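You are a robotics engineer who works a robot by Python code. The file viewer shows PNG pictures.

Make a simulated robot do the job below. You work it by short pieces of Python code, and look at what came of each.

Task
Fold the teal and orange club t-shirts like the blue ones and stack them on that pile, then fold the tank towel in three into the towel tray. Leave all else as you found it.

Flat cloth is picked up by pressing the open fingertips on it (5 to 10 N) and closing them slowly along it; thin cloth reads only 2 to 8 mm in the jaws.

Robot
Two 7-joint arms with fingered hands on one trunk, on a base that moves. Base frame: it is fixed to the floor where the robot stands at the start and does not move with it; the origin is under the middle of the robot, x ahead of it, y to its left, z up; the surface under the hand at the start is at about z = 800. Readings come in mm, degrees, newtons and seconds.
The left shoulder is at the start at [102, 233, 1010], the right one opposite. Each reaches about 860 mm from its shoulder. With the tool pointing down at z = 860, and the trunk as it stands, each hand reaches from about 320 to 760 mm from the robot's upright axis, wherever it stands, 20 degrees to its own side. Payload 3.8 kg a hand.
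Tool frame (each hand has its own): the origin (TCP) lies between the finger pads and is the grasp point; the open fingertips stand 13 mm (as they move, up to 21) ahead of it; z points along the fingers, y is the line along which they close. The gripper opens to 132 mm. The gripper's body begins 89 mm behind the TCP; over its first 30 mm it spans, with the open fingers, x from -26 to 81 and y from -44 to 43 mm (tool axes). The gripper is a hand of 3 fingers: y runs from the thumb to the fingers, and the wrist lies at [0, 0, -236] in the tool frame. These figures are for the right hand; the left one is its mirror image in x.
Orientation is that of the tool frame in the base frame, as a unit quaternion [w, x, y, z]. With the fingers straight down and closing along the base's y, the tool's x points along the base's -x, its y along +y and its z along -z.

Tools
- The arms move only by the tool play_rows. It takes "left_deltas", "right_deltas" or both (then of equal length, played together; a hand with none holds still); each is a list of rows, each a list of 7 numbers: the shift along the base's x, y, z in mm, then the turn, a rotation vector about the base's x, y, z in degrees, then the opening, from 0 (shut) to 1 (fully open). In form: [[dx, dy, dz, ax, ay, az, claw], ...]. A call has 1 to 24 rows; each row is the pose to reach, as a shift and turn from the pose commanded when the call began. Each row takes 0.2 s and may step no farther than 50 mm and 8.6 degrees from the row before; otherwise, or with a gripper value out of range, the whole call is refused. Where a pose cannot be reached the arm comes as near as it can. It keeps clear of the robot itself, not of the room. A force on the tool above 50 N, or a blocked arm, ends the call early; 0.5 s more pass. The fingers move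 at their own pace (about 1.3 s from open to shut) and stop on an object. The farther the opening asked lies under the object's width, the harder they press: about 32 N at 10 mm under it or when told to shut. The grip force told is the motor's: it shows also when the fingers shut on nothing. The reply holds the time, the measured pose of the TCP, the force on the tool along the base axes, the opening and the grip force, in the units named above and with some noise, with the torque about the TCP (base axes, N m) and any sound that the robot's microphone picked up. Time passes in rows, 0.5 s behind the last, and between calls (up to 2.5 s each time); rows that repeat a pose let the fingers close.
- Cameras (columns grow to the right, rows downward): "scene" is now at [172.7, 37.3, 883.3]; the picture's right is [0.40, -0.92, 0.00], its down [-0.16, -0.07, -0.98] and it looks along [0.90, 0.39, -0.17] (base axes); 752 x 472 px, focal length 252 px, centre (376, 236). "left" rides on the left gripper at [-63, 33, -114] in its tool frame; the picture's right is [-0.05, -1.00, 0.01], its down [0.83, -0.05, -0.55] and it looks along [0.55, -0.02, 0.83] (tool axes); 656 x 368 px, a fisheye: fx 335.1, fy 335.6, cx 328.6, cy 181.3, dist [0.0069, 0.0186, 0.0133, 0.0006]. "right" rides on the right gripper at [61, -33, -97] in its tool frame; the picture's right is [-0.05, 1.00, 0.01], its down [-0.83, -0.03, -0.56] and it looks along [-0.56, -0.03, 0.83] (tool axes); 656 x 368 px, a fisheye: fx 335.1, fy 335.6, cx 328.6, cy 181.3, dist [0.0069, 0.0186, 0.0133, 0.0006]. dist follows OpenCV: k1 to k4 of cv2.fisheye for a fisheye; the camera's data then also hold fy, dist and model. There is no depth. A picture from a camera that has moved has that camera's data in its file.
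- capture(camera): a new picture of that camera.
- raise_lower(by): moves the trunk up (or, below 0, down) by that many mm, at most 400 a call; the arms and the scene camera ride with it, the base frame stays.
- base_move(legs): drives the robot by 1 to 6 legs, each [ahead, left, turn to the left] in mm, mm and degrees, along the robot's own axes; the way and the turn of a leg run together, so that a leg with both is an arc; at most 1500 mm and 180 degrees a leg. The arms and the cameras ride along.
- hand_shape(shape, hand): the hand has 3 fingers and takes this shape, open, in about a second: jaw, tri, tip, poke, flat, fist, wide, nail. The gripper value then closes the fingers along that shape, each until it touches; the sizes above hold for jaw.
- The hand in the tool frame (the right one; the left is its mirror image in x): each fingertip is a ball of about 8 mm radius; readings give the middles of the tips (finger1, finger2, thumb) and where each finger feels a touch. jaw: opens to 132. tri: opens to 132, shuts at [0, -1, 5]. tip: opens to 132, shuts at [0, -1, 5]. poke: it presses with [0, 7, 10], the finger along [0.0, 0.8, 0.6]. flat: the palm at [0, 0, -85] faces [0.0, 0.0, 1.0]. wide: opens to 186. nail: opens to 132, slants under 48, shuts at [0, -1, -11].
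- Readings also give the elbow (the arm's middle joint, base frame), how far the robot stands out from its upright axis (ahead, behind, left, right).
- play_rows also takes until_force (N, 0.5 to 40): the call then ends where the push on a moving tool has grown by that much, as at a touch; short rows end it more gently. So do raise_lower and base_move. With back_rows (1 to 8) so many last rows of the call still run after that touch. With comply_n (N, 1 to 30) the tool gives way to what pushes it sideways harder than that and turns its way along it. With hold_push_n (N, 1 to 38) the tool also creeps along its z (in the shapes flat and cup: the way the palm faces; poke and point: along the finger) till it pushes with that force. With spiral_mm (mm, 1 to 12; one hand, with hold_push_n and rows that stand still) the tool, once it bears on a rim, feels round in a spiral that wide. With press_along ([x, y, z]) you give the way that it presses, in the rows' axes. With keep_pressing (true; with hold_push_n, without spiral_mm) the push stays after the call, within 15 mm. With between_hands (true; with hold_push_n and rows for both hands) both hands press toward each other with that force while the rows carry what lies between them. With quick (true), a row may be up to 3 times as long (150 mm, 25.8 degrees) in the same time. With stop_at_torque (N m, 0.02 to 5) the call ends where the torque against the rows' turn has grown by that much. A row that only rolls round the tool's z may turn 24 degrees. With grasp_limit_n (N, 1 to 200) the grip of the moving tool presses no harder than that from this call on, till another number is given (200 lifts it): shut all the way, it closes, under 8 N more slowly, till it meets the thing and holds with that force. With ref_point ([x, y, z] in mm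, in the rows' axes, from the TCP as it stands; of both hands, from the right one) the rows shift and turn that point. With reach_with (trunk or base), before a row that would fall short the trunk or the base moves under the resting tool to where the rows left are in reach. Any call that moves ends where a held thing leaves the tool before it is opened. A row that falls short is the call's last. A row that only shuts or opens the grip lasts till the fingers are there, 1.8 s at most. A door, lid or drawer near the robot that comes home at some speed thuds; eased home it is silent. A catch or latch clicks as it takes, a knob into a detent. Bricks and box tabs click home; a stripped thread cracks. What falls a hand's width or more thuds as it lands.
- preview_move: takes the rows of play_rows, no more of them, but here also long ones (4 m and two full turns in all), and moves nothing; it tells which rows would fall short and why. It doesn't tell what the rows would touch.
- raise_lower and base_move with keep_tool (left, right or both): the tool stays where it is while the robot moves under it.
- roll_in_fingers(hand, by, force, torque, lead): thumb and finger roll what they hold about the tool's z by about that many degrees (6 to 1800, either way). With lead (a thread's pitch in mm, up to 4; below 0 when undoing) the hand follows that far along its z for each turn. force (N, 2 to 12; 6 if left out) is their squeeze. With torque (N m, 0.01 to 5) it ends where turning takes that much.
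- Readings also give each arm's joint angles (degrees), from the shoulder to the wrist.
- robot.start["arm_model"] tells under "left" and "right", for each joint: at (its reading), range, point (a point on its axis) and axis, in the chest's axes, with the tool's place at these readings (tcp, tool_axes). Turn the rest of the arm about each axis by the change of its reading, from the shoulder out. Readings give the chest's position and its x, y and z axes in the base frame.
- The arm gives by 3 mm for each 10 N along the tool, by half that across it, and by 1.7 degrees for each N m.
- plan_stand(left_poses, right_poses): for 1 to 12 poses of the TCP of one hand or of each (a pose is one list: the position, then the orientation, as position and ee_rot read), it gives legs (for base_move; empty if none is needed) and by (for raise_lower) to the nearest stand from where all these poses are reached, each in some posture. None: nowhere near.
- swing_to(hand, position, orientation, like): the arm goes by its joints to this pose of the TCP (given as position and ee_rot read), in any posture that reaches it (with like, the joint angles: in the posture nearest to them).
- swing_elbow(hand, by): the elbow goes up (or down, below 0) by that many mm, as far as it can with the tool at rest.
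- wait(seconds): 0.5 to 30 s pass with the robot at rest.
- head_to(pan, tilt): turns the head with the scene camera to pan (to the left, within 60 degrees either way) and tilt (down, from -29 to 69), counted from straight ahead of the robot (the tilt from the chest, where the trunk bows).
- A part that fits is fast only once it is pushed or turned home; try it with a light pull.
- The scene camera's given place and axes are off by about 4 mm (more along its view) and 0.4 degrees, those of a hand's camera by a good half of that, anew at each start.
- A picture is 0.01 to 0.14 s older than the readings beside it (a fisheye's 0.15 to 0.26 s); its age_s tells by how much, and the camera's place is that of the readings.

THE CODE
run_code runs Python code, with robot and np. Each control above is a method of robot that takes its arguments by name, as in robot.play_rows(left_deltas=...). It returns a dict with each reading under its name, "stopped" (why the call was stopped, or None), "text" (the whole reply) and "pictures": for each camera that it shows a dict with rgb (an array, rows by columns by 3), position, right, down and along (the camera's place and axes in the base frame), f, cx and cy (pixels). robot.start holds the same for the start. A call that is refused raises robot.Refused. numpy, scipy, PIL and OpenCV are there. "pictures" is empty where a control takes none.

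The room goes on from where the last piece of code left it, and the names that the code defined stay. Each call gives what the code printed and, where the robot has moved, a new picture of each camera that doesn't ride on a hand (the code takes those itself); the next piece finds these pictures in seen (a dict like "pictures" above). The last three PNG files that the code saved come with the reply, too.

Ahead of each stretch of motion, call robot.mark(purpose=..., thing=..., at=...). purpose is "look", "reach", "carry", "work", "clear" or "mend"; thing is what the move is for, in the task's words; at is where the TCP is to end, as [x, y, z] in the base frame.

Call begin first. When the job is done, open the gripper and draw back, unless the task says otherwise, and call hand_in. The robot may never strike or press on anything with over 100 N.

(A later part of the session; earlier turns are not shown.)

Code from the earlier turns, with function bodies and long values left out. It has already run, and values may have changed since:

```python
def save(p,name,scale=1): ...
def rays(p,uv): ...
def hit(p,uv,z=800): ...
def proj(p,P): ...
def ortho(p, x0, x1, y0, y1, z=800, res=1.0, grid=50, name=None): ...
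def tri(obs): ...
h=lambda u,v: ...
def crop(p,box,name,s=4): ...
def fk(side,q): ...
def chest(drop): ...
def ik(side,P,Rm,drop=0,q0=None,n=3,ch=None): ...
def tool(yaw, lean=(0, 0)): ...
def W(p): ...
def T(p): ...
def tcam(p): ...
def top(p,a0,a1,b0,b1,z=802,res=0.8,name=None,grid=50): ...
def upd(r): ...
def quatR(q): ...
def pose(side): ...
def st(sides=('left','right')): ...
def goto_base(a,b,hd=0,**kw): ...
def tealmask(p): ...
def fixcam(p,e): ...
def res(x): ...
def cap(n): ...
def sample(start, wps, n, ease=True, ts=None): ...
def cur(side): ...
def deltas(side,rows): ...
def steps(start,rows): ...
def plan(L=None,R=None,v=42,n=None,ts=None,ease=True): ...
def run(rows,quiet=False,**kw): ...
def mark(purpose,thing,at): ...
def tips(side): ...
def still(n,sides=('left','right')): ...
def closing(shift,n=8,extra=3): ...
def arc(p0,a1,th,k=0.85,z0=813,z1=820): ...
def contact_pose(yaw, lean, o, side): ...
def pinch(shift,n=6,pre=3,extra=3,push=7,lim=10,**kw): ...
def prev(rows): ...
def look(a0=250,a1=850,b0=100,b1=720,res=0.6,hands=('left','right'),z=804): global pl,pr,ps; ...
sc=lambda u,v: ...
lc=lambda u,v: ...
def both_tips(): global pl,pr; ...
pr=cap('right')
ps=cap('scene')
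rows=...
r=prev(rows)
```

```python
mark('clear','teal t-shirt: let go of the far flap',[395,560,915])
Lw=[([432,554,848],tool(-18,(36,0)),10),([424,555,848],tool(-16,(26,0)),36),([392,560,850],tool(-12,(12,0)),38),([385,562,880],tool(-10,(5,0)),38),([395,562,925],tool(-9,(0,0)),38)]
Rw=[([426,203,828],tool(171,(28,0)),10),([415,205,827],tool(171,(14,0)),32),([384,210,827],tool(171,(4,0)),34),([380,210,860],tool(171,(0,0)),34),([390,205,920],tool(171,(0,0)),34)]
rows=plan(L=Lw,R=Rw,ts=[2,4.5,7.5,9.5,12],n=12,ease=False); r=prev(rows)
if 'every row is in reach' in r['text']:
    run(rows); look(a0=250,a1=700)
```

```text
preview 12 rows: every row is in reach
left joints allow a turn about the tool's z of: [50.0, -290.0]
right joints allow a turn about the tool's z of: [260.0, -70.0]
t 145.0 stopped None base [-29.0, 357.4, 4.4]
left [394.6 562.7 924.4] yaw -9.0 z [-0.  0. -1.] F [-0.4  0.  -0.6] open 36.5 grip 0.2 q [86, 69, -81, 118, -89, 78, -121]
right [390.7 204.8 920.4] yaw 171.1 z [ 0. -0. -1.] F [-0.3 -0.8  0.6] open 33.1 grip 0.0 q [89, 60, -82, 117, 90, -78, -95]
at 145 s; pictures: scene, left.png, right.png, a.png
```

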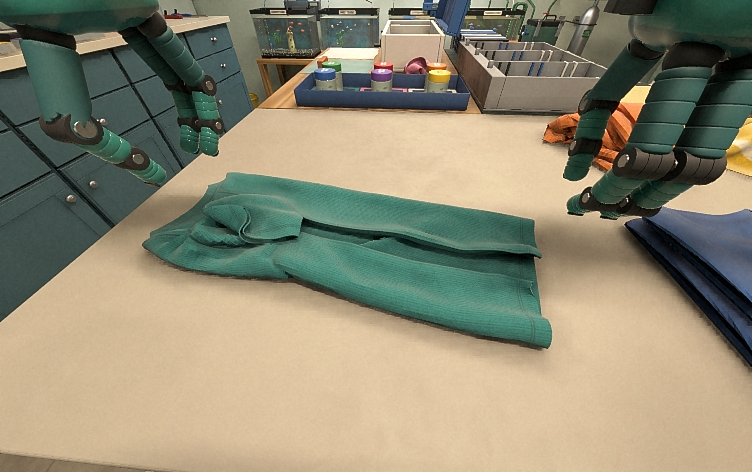

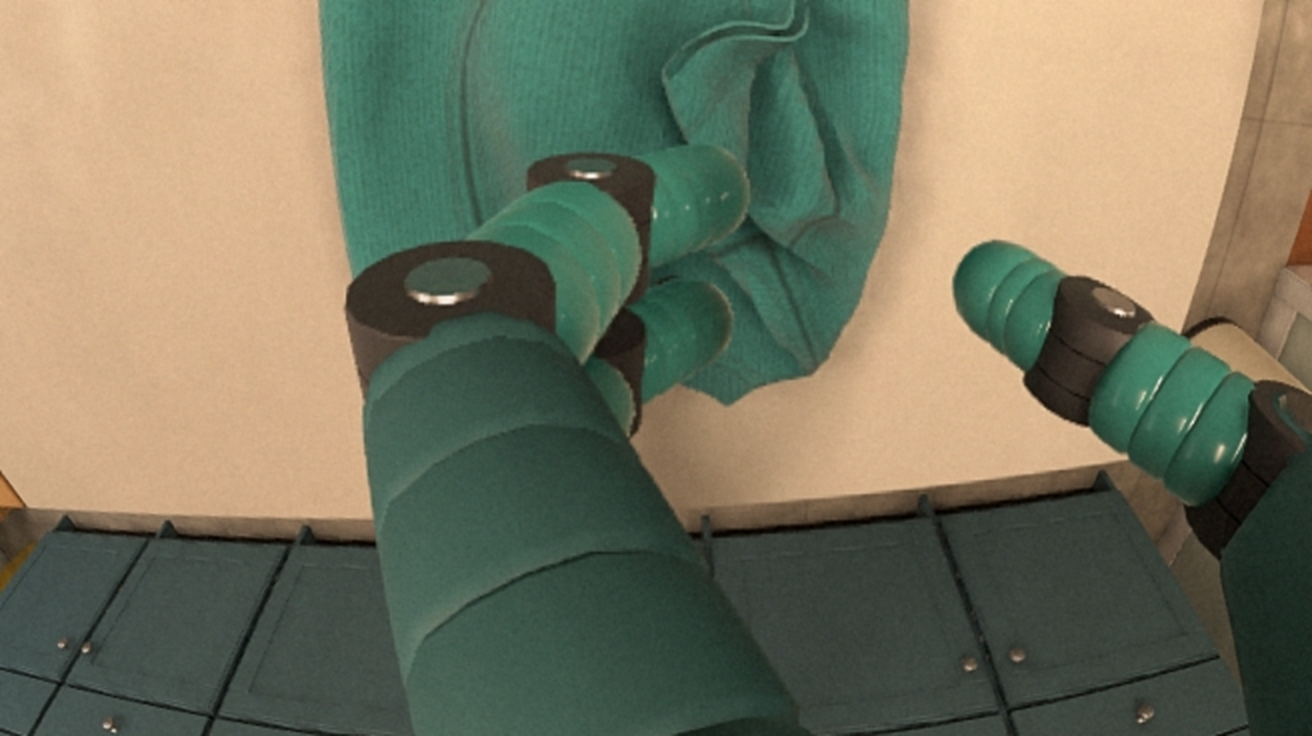

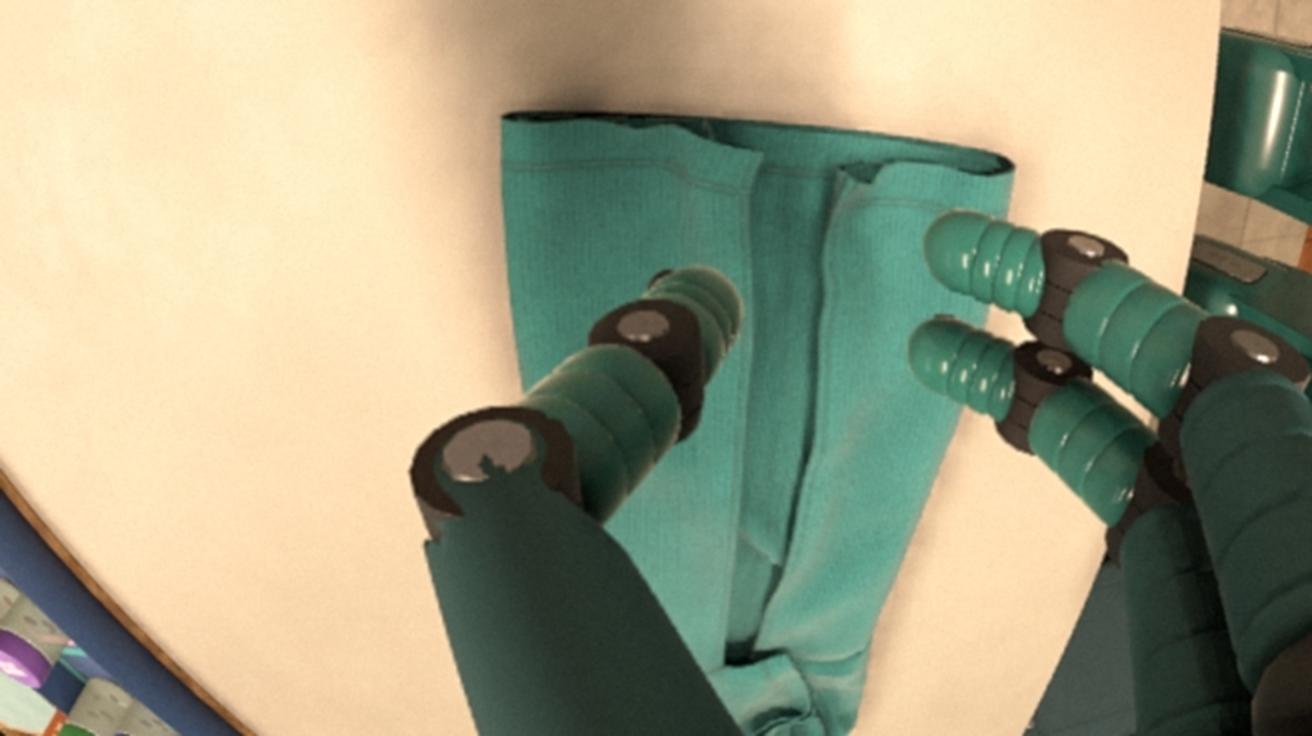

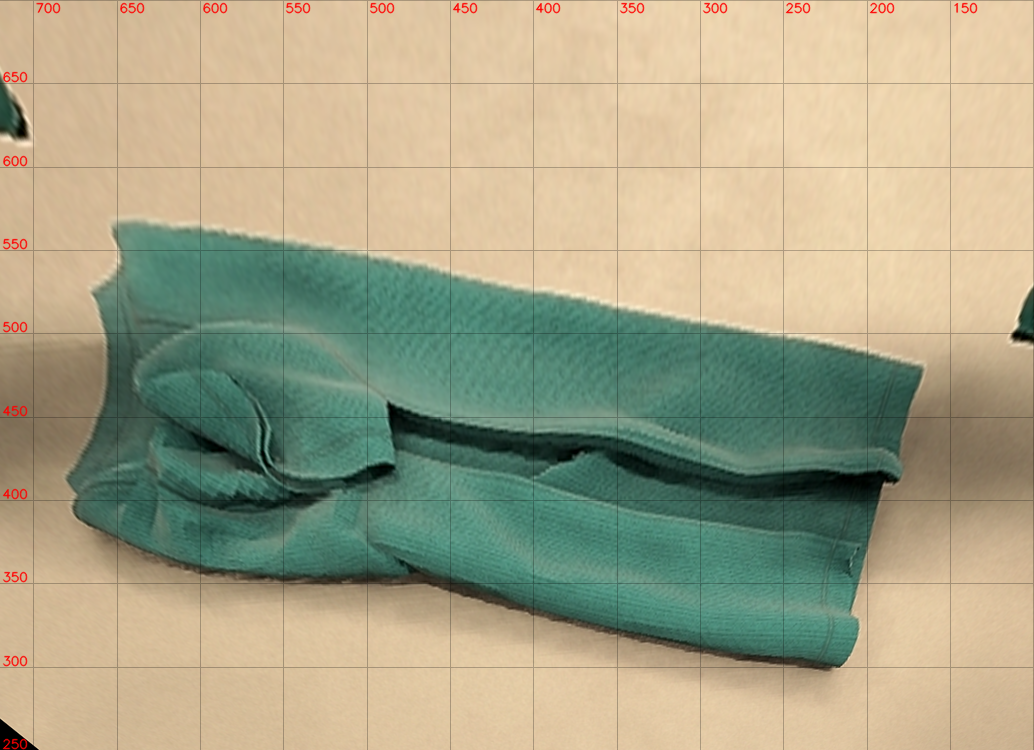

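```python
tS=tcam(ps)
print(hit(tR:=tcam(pr),[h(503,115),h(1013,165),h(760,122)],807).round(1), hit(tS,[(551,345),(534,219),(208,186),(149,233)],806).round(1))
top(pr,270,520,130,330,z=808,res=0.25,name='a.png',grid=25)
def strip(H,ang):
    e=np.array([np.cos(np.radians(ang)),np.sin(np.radians(ang)),0]); n=np.array([e[1],-e[0],0])
    return lambda s,m,z: np.array([H[0],H[1],0])+s*e+m*n+[0,0,z]
SP=strip((391,195),81)
for ln in (0,6):
    RL,hl=contact_pose(81,(-ln*0.3,0),38,'left'); RR,hr=contact_pose(81,(ln*1.5,0),38,'right')
    rows=plan(L=[([450,420,925],tool(30),38),(SP(60,62,890),RL,38),(SP(27,62,825),RL,38)],R=[([350,215,900],tool(130),38),(SP(30,-62,870),RR,38),(SP(27,-62,825),RR,38)],ts=[1,2,2.6]); r=prev(rows)
```

```text
[[467.6 174.6 807. ]
 [295.  220.8 807. ]
 [385.7 194.  807. ]] [[302.3 213.2 806. ]
 [478.3 166.9 806. ]
 [518.6 660.2 806. ]
 [408.9 677.4 806. ]]
preview 21 rows: every row is in reach
preview 21 rows: every row is in reach
at 145 s; pictures: scene, a.png
```

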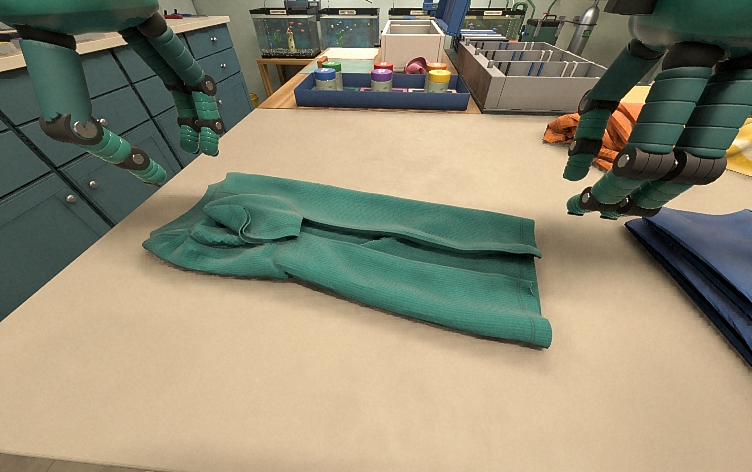

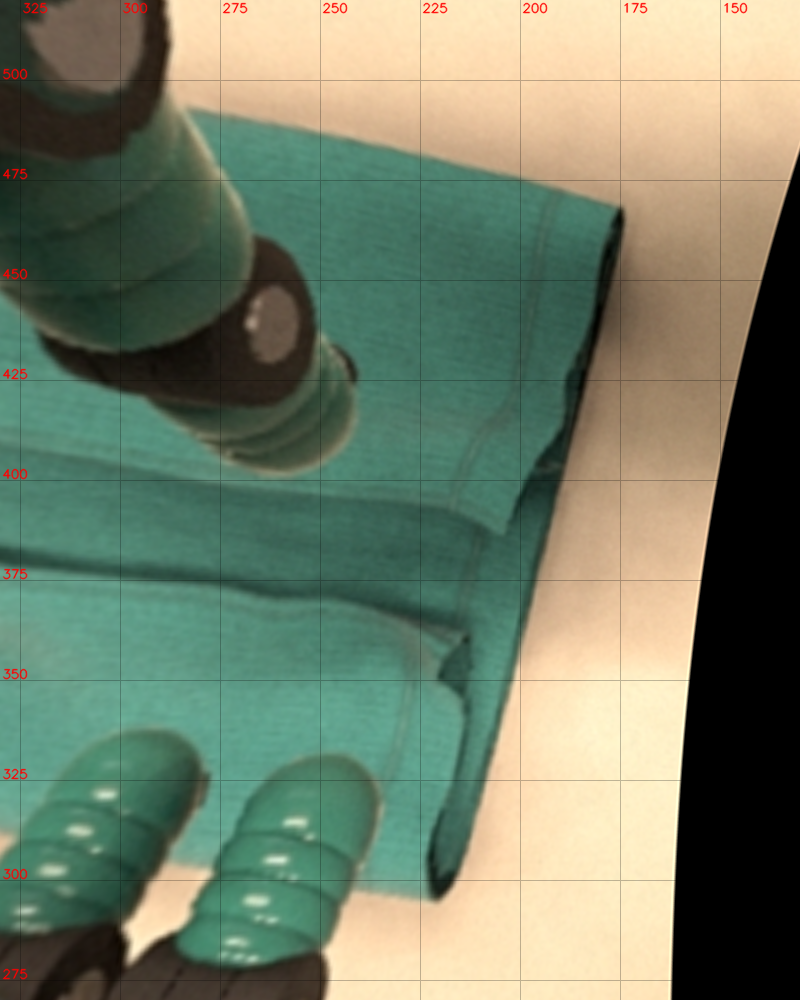

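```python
SP=strip((384,196),77)
Y=tool(77)
mark('reach','teal t-shirt: both hem corners',SP(30,61,830))
rows=plan(L=[([450,420,925],tool(30),38),(SP(60,61,890),Y,38),(SP(30,61,836),Y,38)],R=[([345,215,900],tool(130),38),(SP(32,-61,870),Y,38),(SP(30,-61,836),Y,38)],ts=[1,2,2.6]); r=prev(rows)
if 'every row is in reach' in r['text']:
    run(rows); both_tips()
```

```text
preview 22 rows: every row is in reach
left joints allow a turn about the tool's z of: [140.0, -200.0]
right joints allow a turn about the tool's z of: [170.0, -190.0]
t 150.2 stopped None base [-29.0, 357.4, 4.4]
left [450.2 211.3 835.9] yaw 76.6 z [ 0. -0. -1.] F [-0.2  0.2  0.1] open 36.5 grip 0.2 q [94, 2, -85, 54, -91, 76, -32]
right [331.  239.4 835.9] yaw 77.0 z [ 0.  0. -1.] F [-0.1  0.  -0.3] open 36.5 grip 0.0 q [79, 51, -86, 123, 74, -76, 13]
at 150 s; pictures: scene, a.png
```

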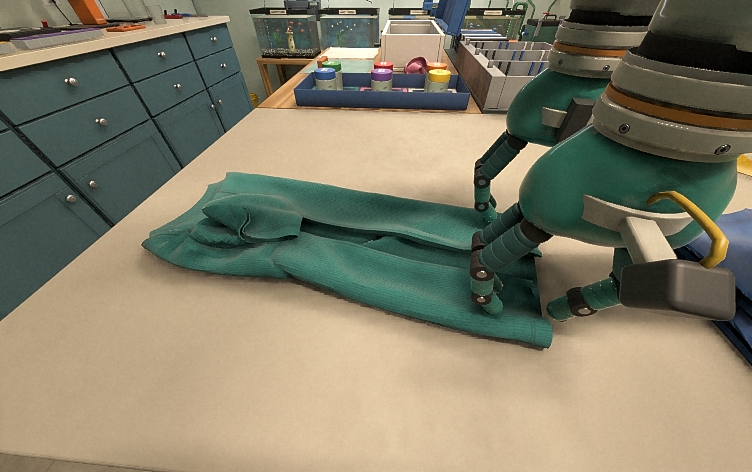

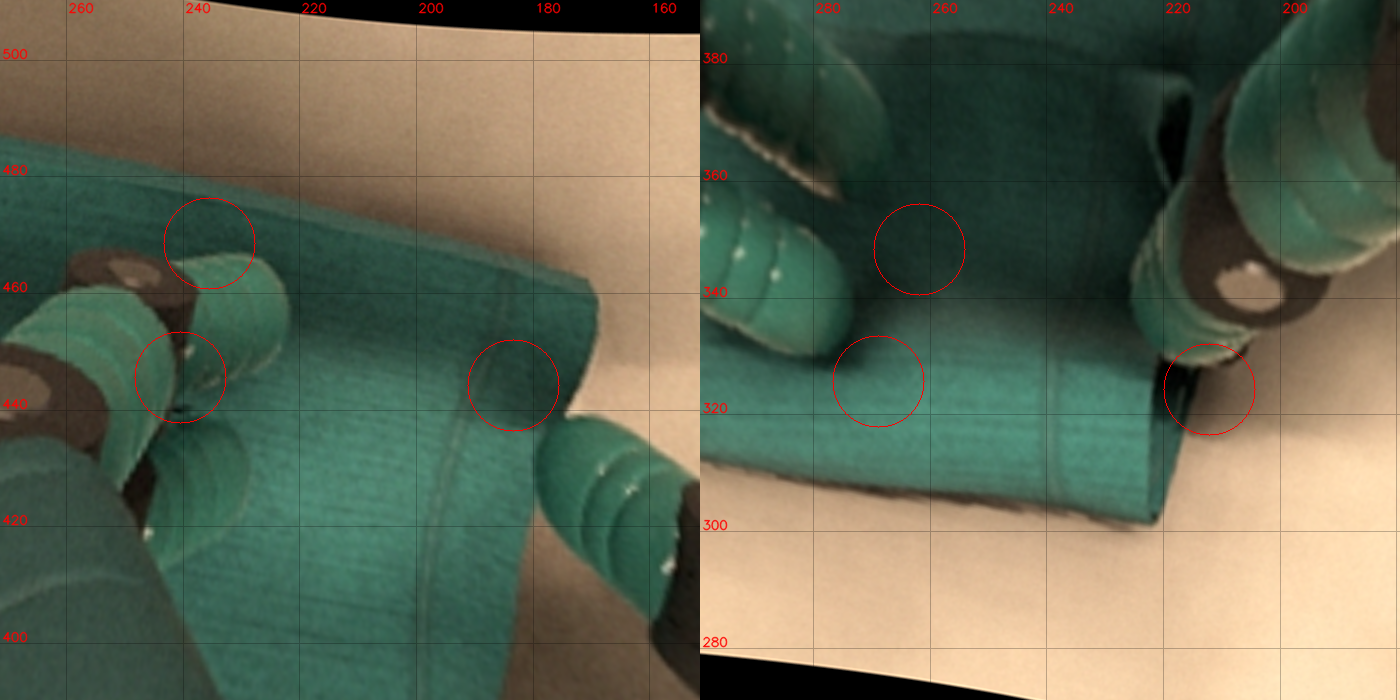

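```python
run(plan(L=[([448,211,819],Y,38)],R=[([333,248,819],Y,38)],n=3),quiet=True)
pinch({'left':[3.5,15,0],'right':[3.5,15,0]},n=8,pre=3,lim=15,push=8)
pl=cap('left'); pr=cap('right'); save(pl,'left.png',2); save(pr,'right.png',2)
```

```text
left joints allow a turn about the tool's z of: [140.0, -200.0]
right joints allow a turn about the tool's z of: [180.0, -190.0]
left joints allow a turn about the tool's z of: [140.0, -200.0]
right joints allow a turn about the tool's z of: [180.0, -190.0]
t 154.3 stopped None base [-29.0, 357.4, 4.4]
left [450.6 224.6 815.1] yaw 77.0 z [ 0.  0. -1.] F [-0.9 -1.5  8.6] open 11.7 grip 14.6 q [91, 3, -86, 55, -92, 75, -32]
right [336.4 262.8 814.1] yaw 77.0 z [ 0.  0. -1.] F [-0.5 -2.   8.1] open 13.3 grip 15.0 q [78, 46, -86, 118, 72, -76, 14]
left [[-12.2, 10.0, 2.7], [11.9, 8.8, 3.1], [0.0, -8.5, 1.8]]
right [[11.8, 9.1, 3.0], [-12.1, 8.8, 3.0], [0.2, -9.4, 1.5]]
at 154 s; pictures: scene, left.png, right.png
```

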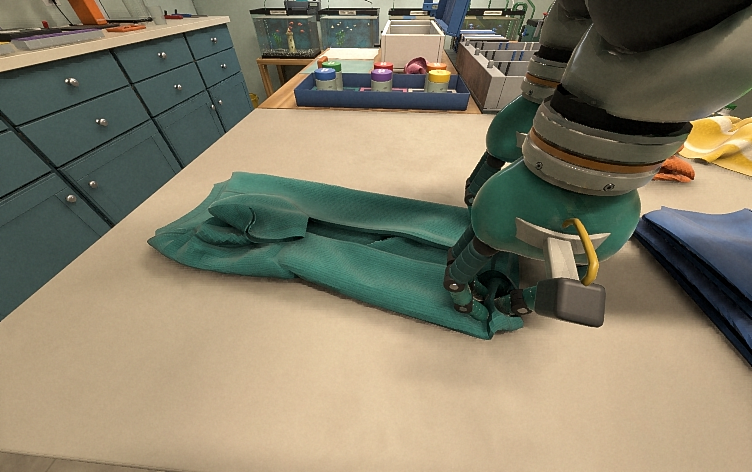

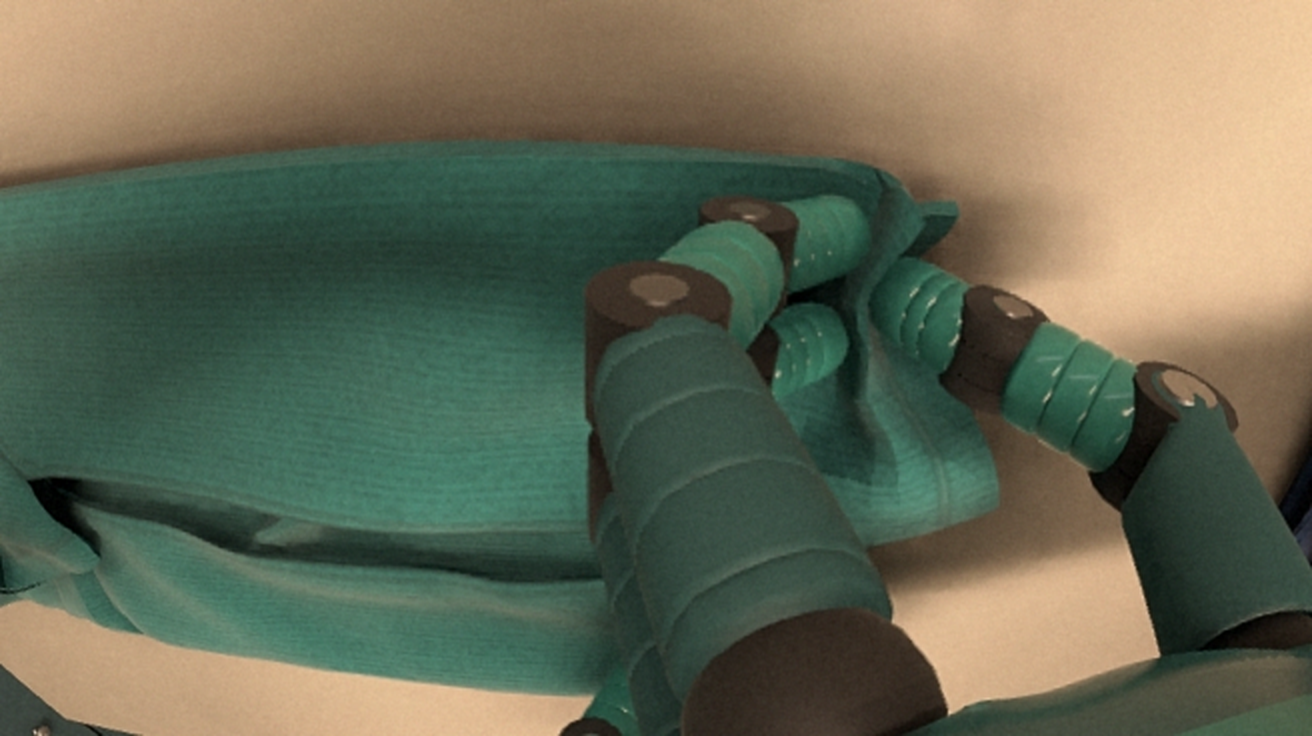

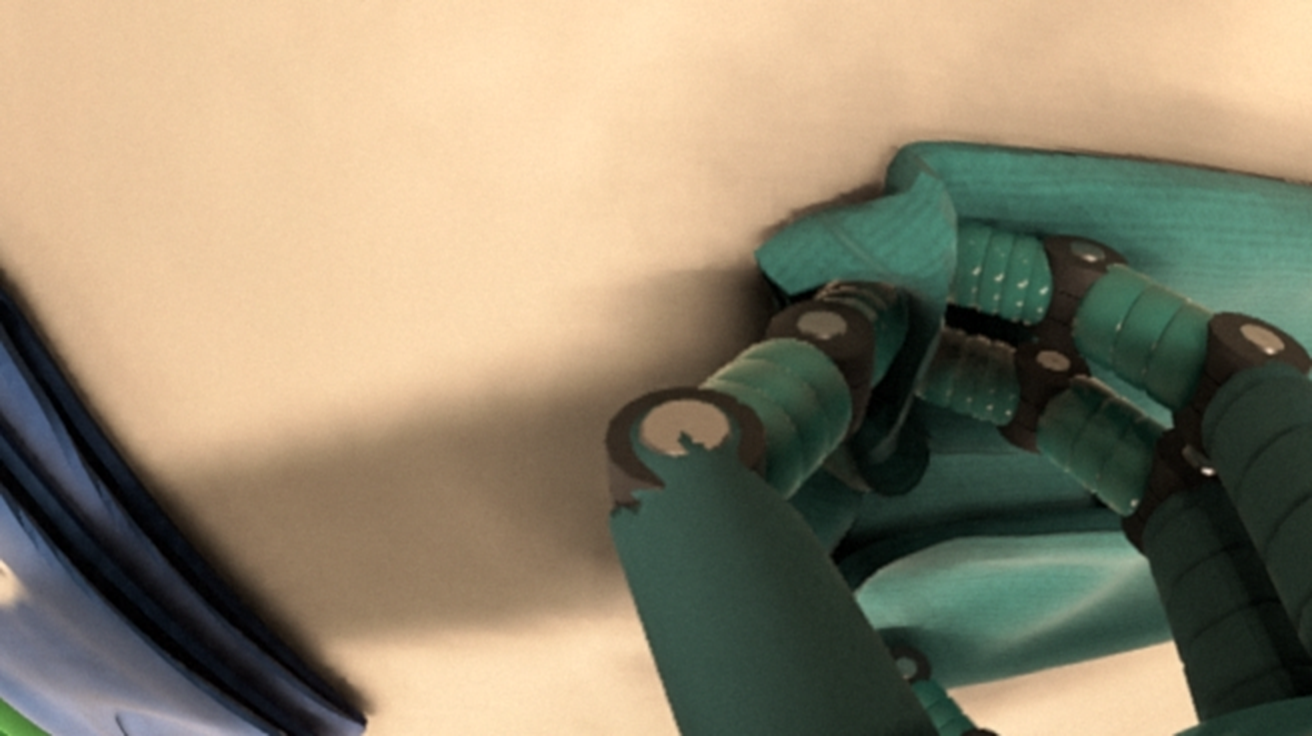

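```python
e=np.array([np.cos(np.radians(80.5)),np.sin(np.radians(80.5)),0])
gL,gR=cur('left')[0]*[1,1,0],cur('right')[0]*[1,1,0]
def hp(s,z,k): return gL+e*(s+5*k)+[0,0,z], gR+e*(s-5*k)+[0,0,z]
mark('work','teal t-shirt: fold the hem up to the collar',hp(336,858,1)[0])
wp=[(20,875,.3),(75,930,.6),(125,948,1)]
rows=plan(L=[(hp(*w)[0]+[10*w[2],0,0],tool(77+3*w[2]),0) for w in wp],R=[(hp(*w)[1]+[10*w[2],0,0],tool(77+3*w[2]),0) for w in wp],v=32); r=prev(rows)
if 'every row is in reach' in r['text']:
    r=run(rows)
    if not r['stopped']:
        r=goto_base(0,505); st(); print(r['stopped']); look(a0=250,a1=700)
```

```text
preview 8 rows: every row is in reach
left joints allow a turn about the tool's z of: [140.0, -200.0]
right joints allow a turn about the tool's z of: [160.0, -180.0]
t 156.4 stopped None base [-29.0, 357.4, 4.4]
left [483. 354. 945.] yaw 80.3 z [-0.  0. -1.] F [-0.1  0.2 -0.2] open 7.4 grip 14.9 q [97, 30, -80, 80, -86, 84, -30]
right [366.1 380.8 946.2] yaw 79.6 z [-0.   -0.01 -1.  ] F [ 0.   0.  -0.7] open 8.0 grip 15.4 q [95, 30, -76, 104, 90, -87, 13]
t 158.5 stopped None base [-37.5, 494.7, 4.8]
left [482.1 501.1 944.9] yaw 80.6 z [-0.  0. -1.] F [-0.5  0.2  0.2] open 7.4 grip 15.1 q [97, 30, -80, 80, -86, 84, -30]
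right [365.2 526.7 945.3] yaw 79.9 z [-0. -0. -1.] F [ 0.   0.  -0.3] open 8.0 grip 15.2 q [95, 31, -76, 104, 90, -86, 13]
None
at 159 s; pictures: scene, left.png, right.png, a.png
```

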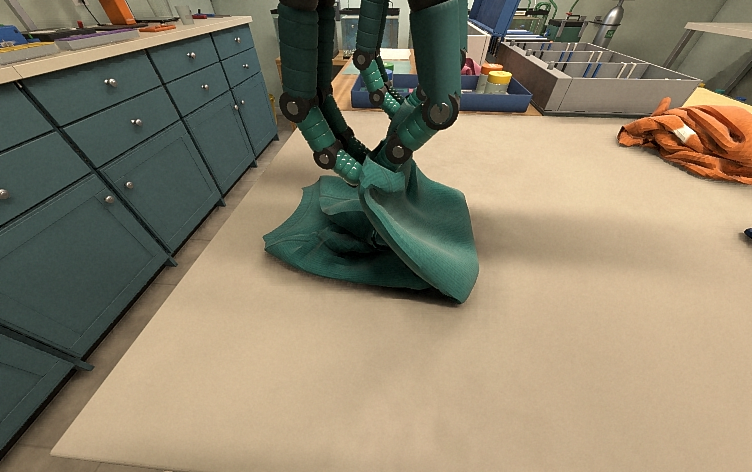

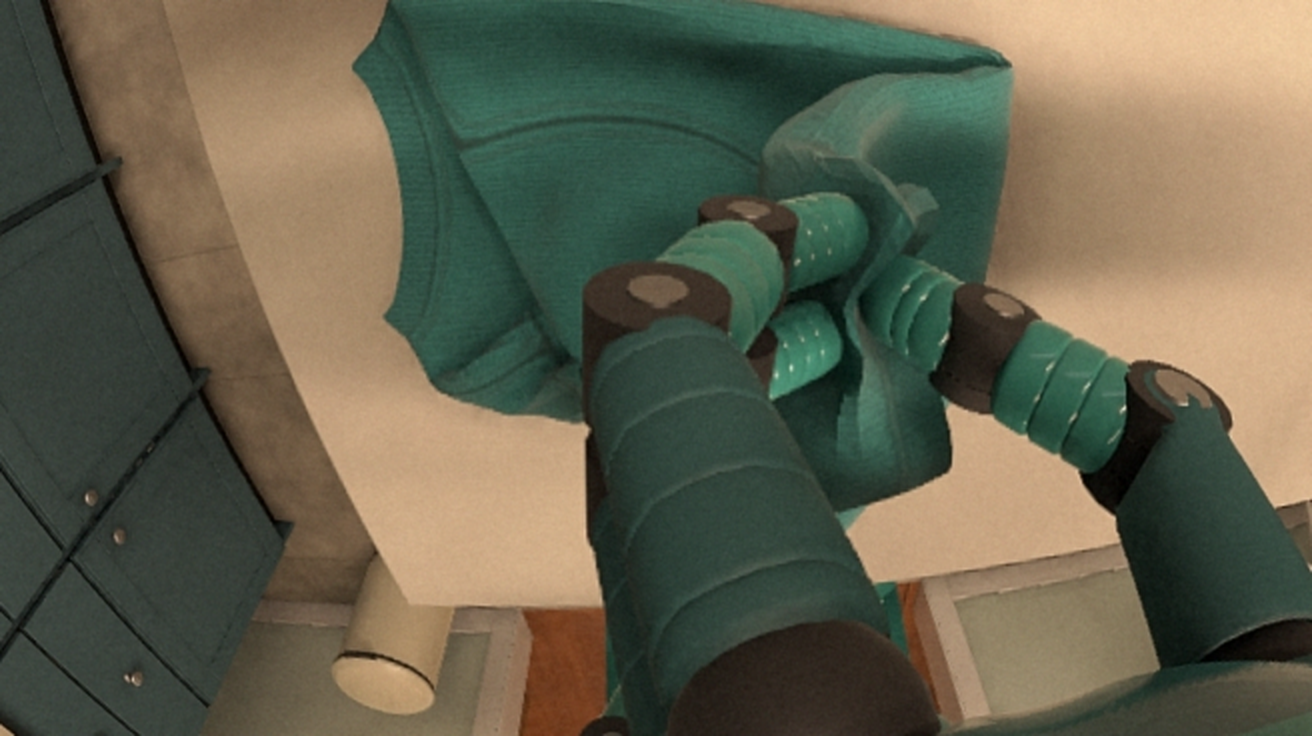

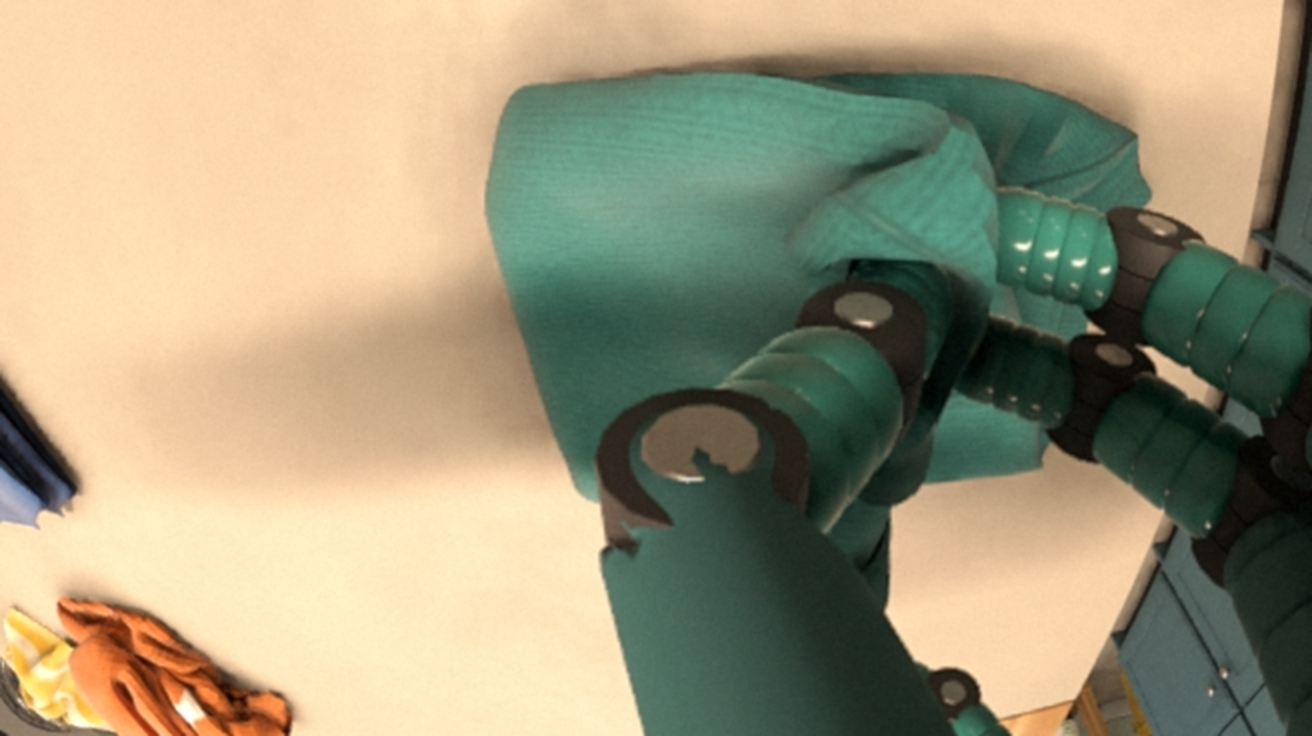

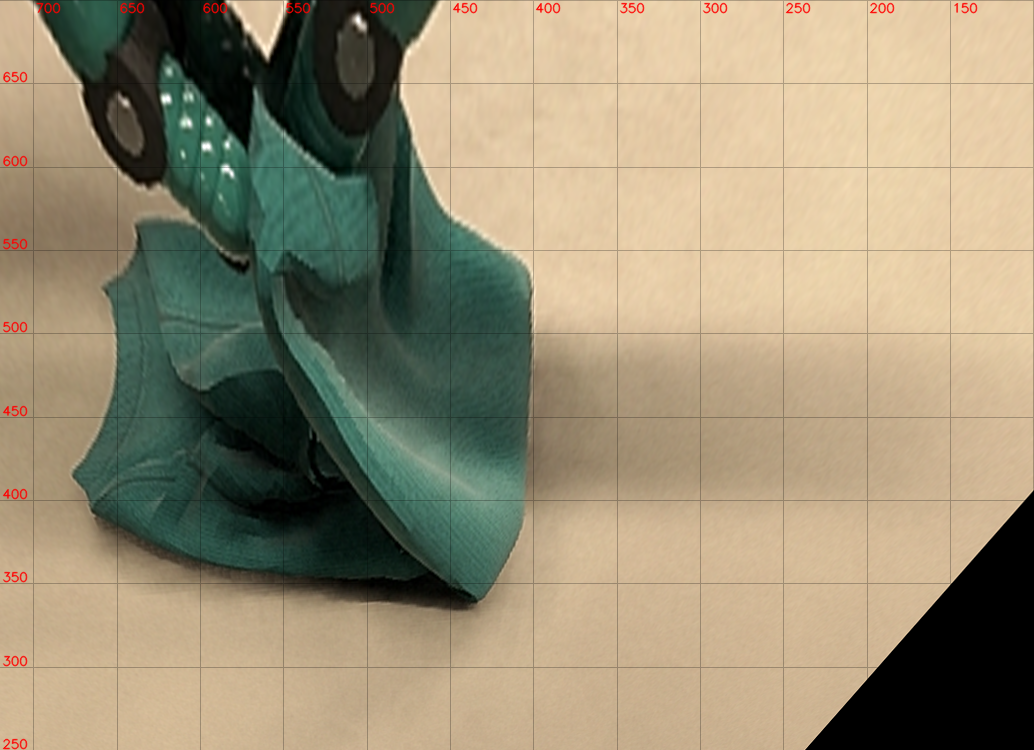

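```python
def tl(yaw,lean,ldir):  # lean the fingertips by `lean` degrees toward direction ldir
    return tool(yaw,(lean*np.cos(np.radians(ldir)),lean*np.sin(np.radians(ldir))))
rows=plan(L=[([496,538,912],tl(81,12,261),0),([508,568,858],tl(81,24,261),0)],R=[([379,560,912],tl(81,12,261),0),([391,588,858],tl(81,24,261),0)],v=25); r=prev(rows)
if 'every row is in reach' in r['text']:
    run(rows); look(a0=280,a1=640,b0=330,b1=730,res=0.4,z=815)
```

```text
preview 6 rows: every row is in reach
left joints allow a turn about the tool's z of: [110.0, -230.0]
right joints allow a turn about the tool's z of: [170.0, -160.0]
t 160.7 stopped None base [-37.5, 495.0, 4.8]
left [508.5 569.  858.2] yaw 80.7 z [-0.06 -0.4  -0.91] F [-0.4  0.3 -0.2] open 7.2 grip 14.5 q [76, 44, -72, 79, -80, 65, -54]
right [391.5 588.3 857.8] yaw 80.8 z [-0.06 -0.4  -0.92] F [-0.3  0.4 -0.3] open 8.0 grip 14.9 q [96, -3, -88, 55, 90, -99, -4]
at 161 s; pictures: scene, left.png, right.png, a.png
```

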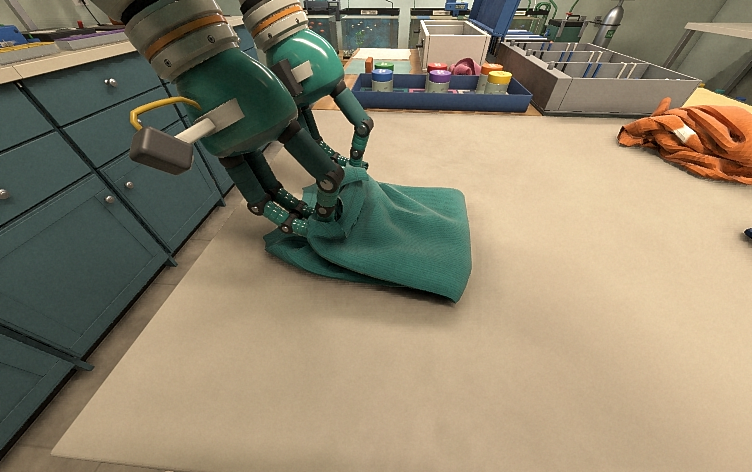

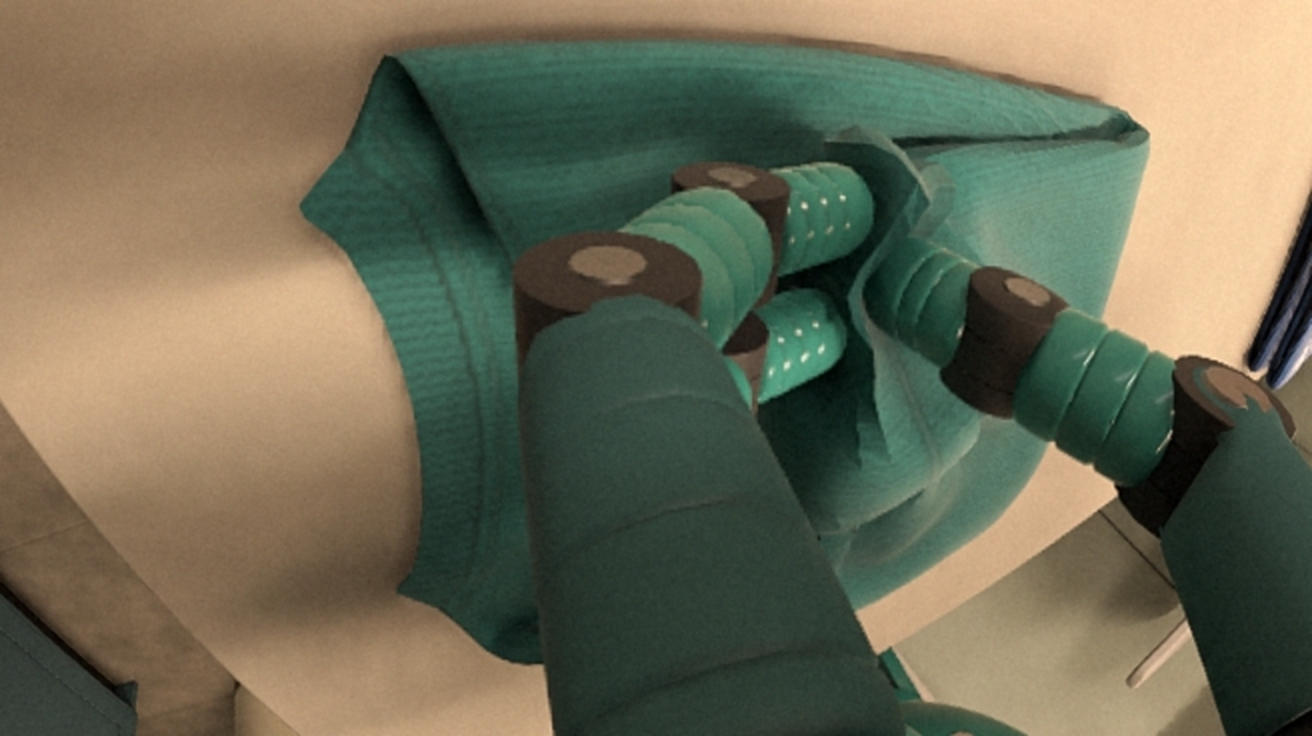

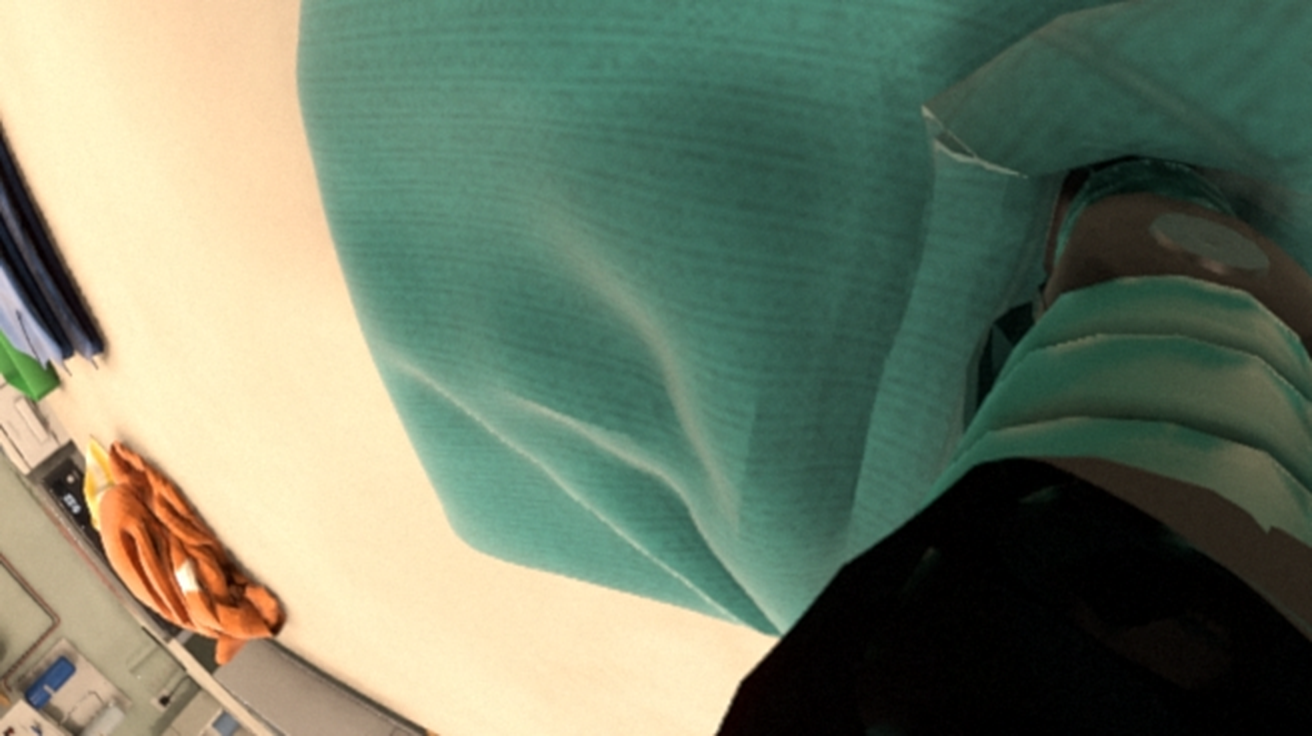

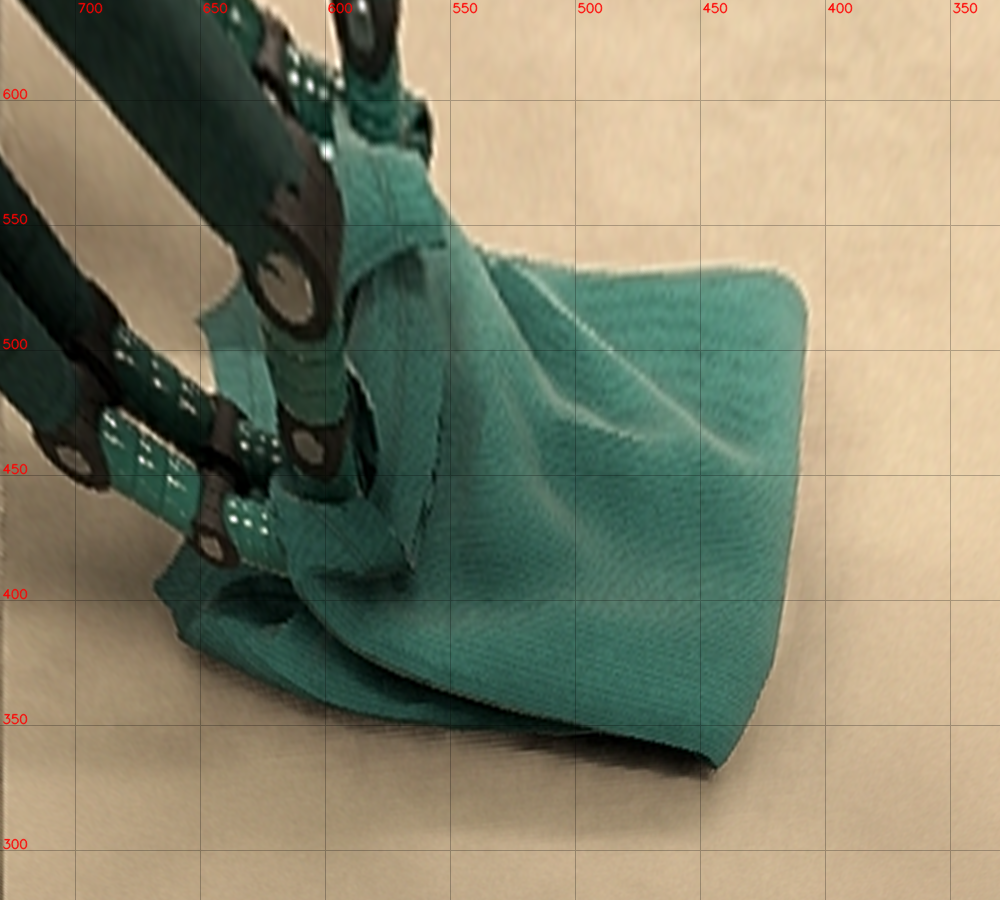

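```python
mark('clear','teal t-shirt: let go of the hem',[515,615,915])
def rel(side):
    p=cur(side)[0]
    return [(p+e*4+[0,0,-4],tl(81,20,261),12),(p+e*18+[0,0,-7],tl(81,12,261),36),(p+e*58+[0,0,-9],tl(81,0,261),38),(p+e*60+[0,0,25],tl(81,0,261),38),(p+e*20+[0,0,75],tl(81,0,261),44)]
rows=plan(L=rel('left'),R=rel('right'),ts=[2,4.5,8,10,12.5],n=13,ease=False); r=prev(rows)
if 'every row is in reach' in r['text']:
    run(rows); look(a0=280,a1=640,b0=330,b1=730,res=0.4,z=815)
```

```text
preview 13 rows: every row is in reach
left joints allow a turn about the tool's z of: [130.0, -210.0]
right joints allow a turn about the tool's z of: [160.0, -170.0]
t 164.1 stopped None base [-37.6, 495.1, 4.8]
left [511.  588.5 932.8] yaw 81.3 z [-0.01  0.   -1.  ] F [ 0.1 -0.  -0.1] open 43.0 grip 0.1 q [92, 40, -79, 81, -87, 83, -39]
right [393.8 608.2 932.4] yaw 81.1 z [ 0. -0. -1.] F [-0.  -0.2 -0.5] open 43.2 grip 0.0 q [98, 16, -78, 83, 90, -85, 6]
at 164 s; pictures: scene, left.png, right.png, a.png
```

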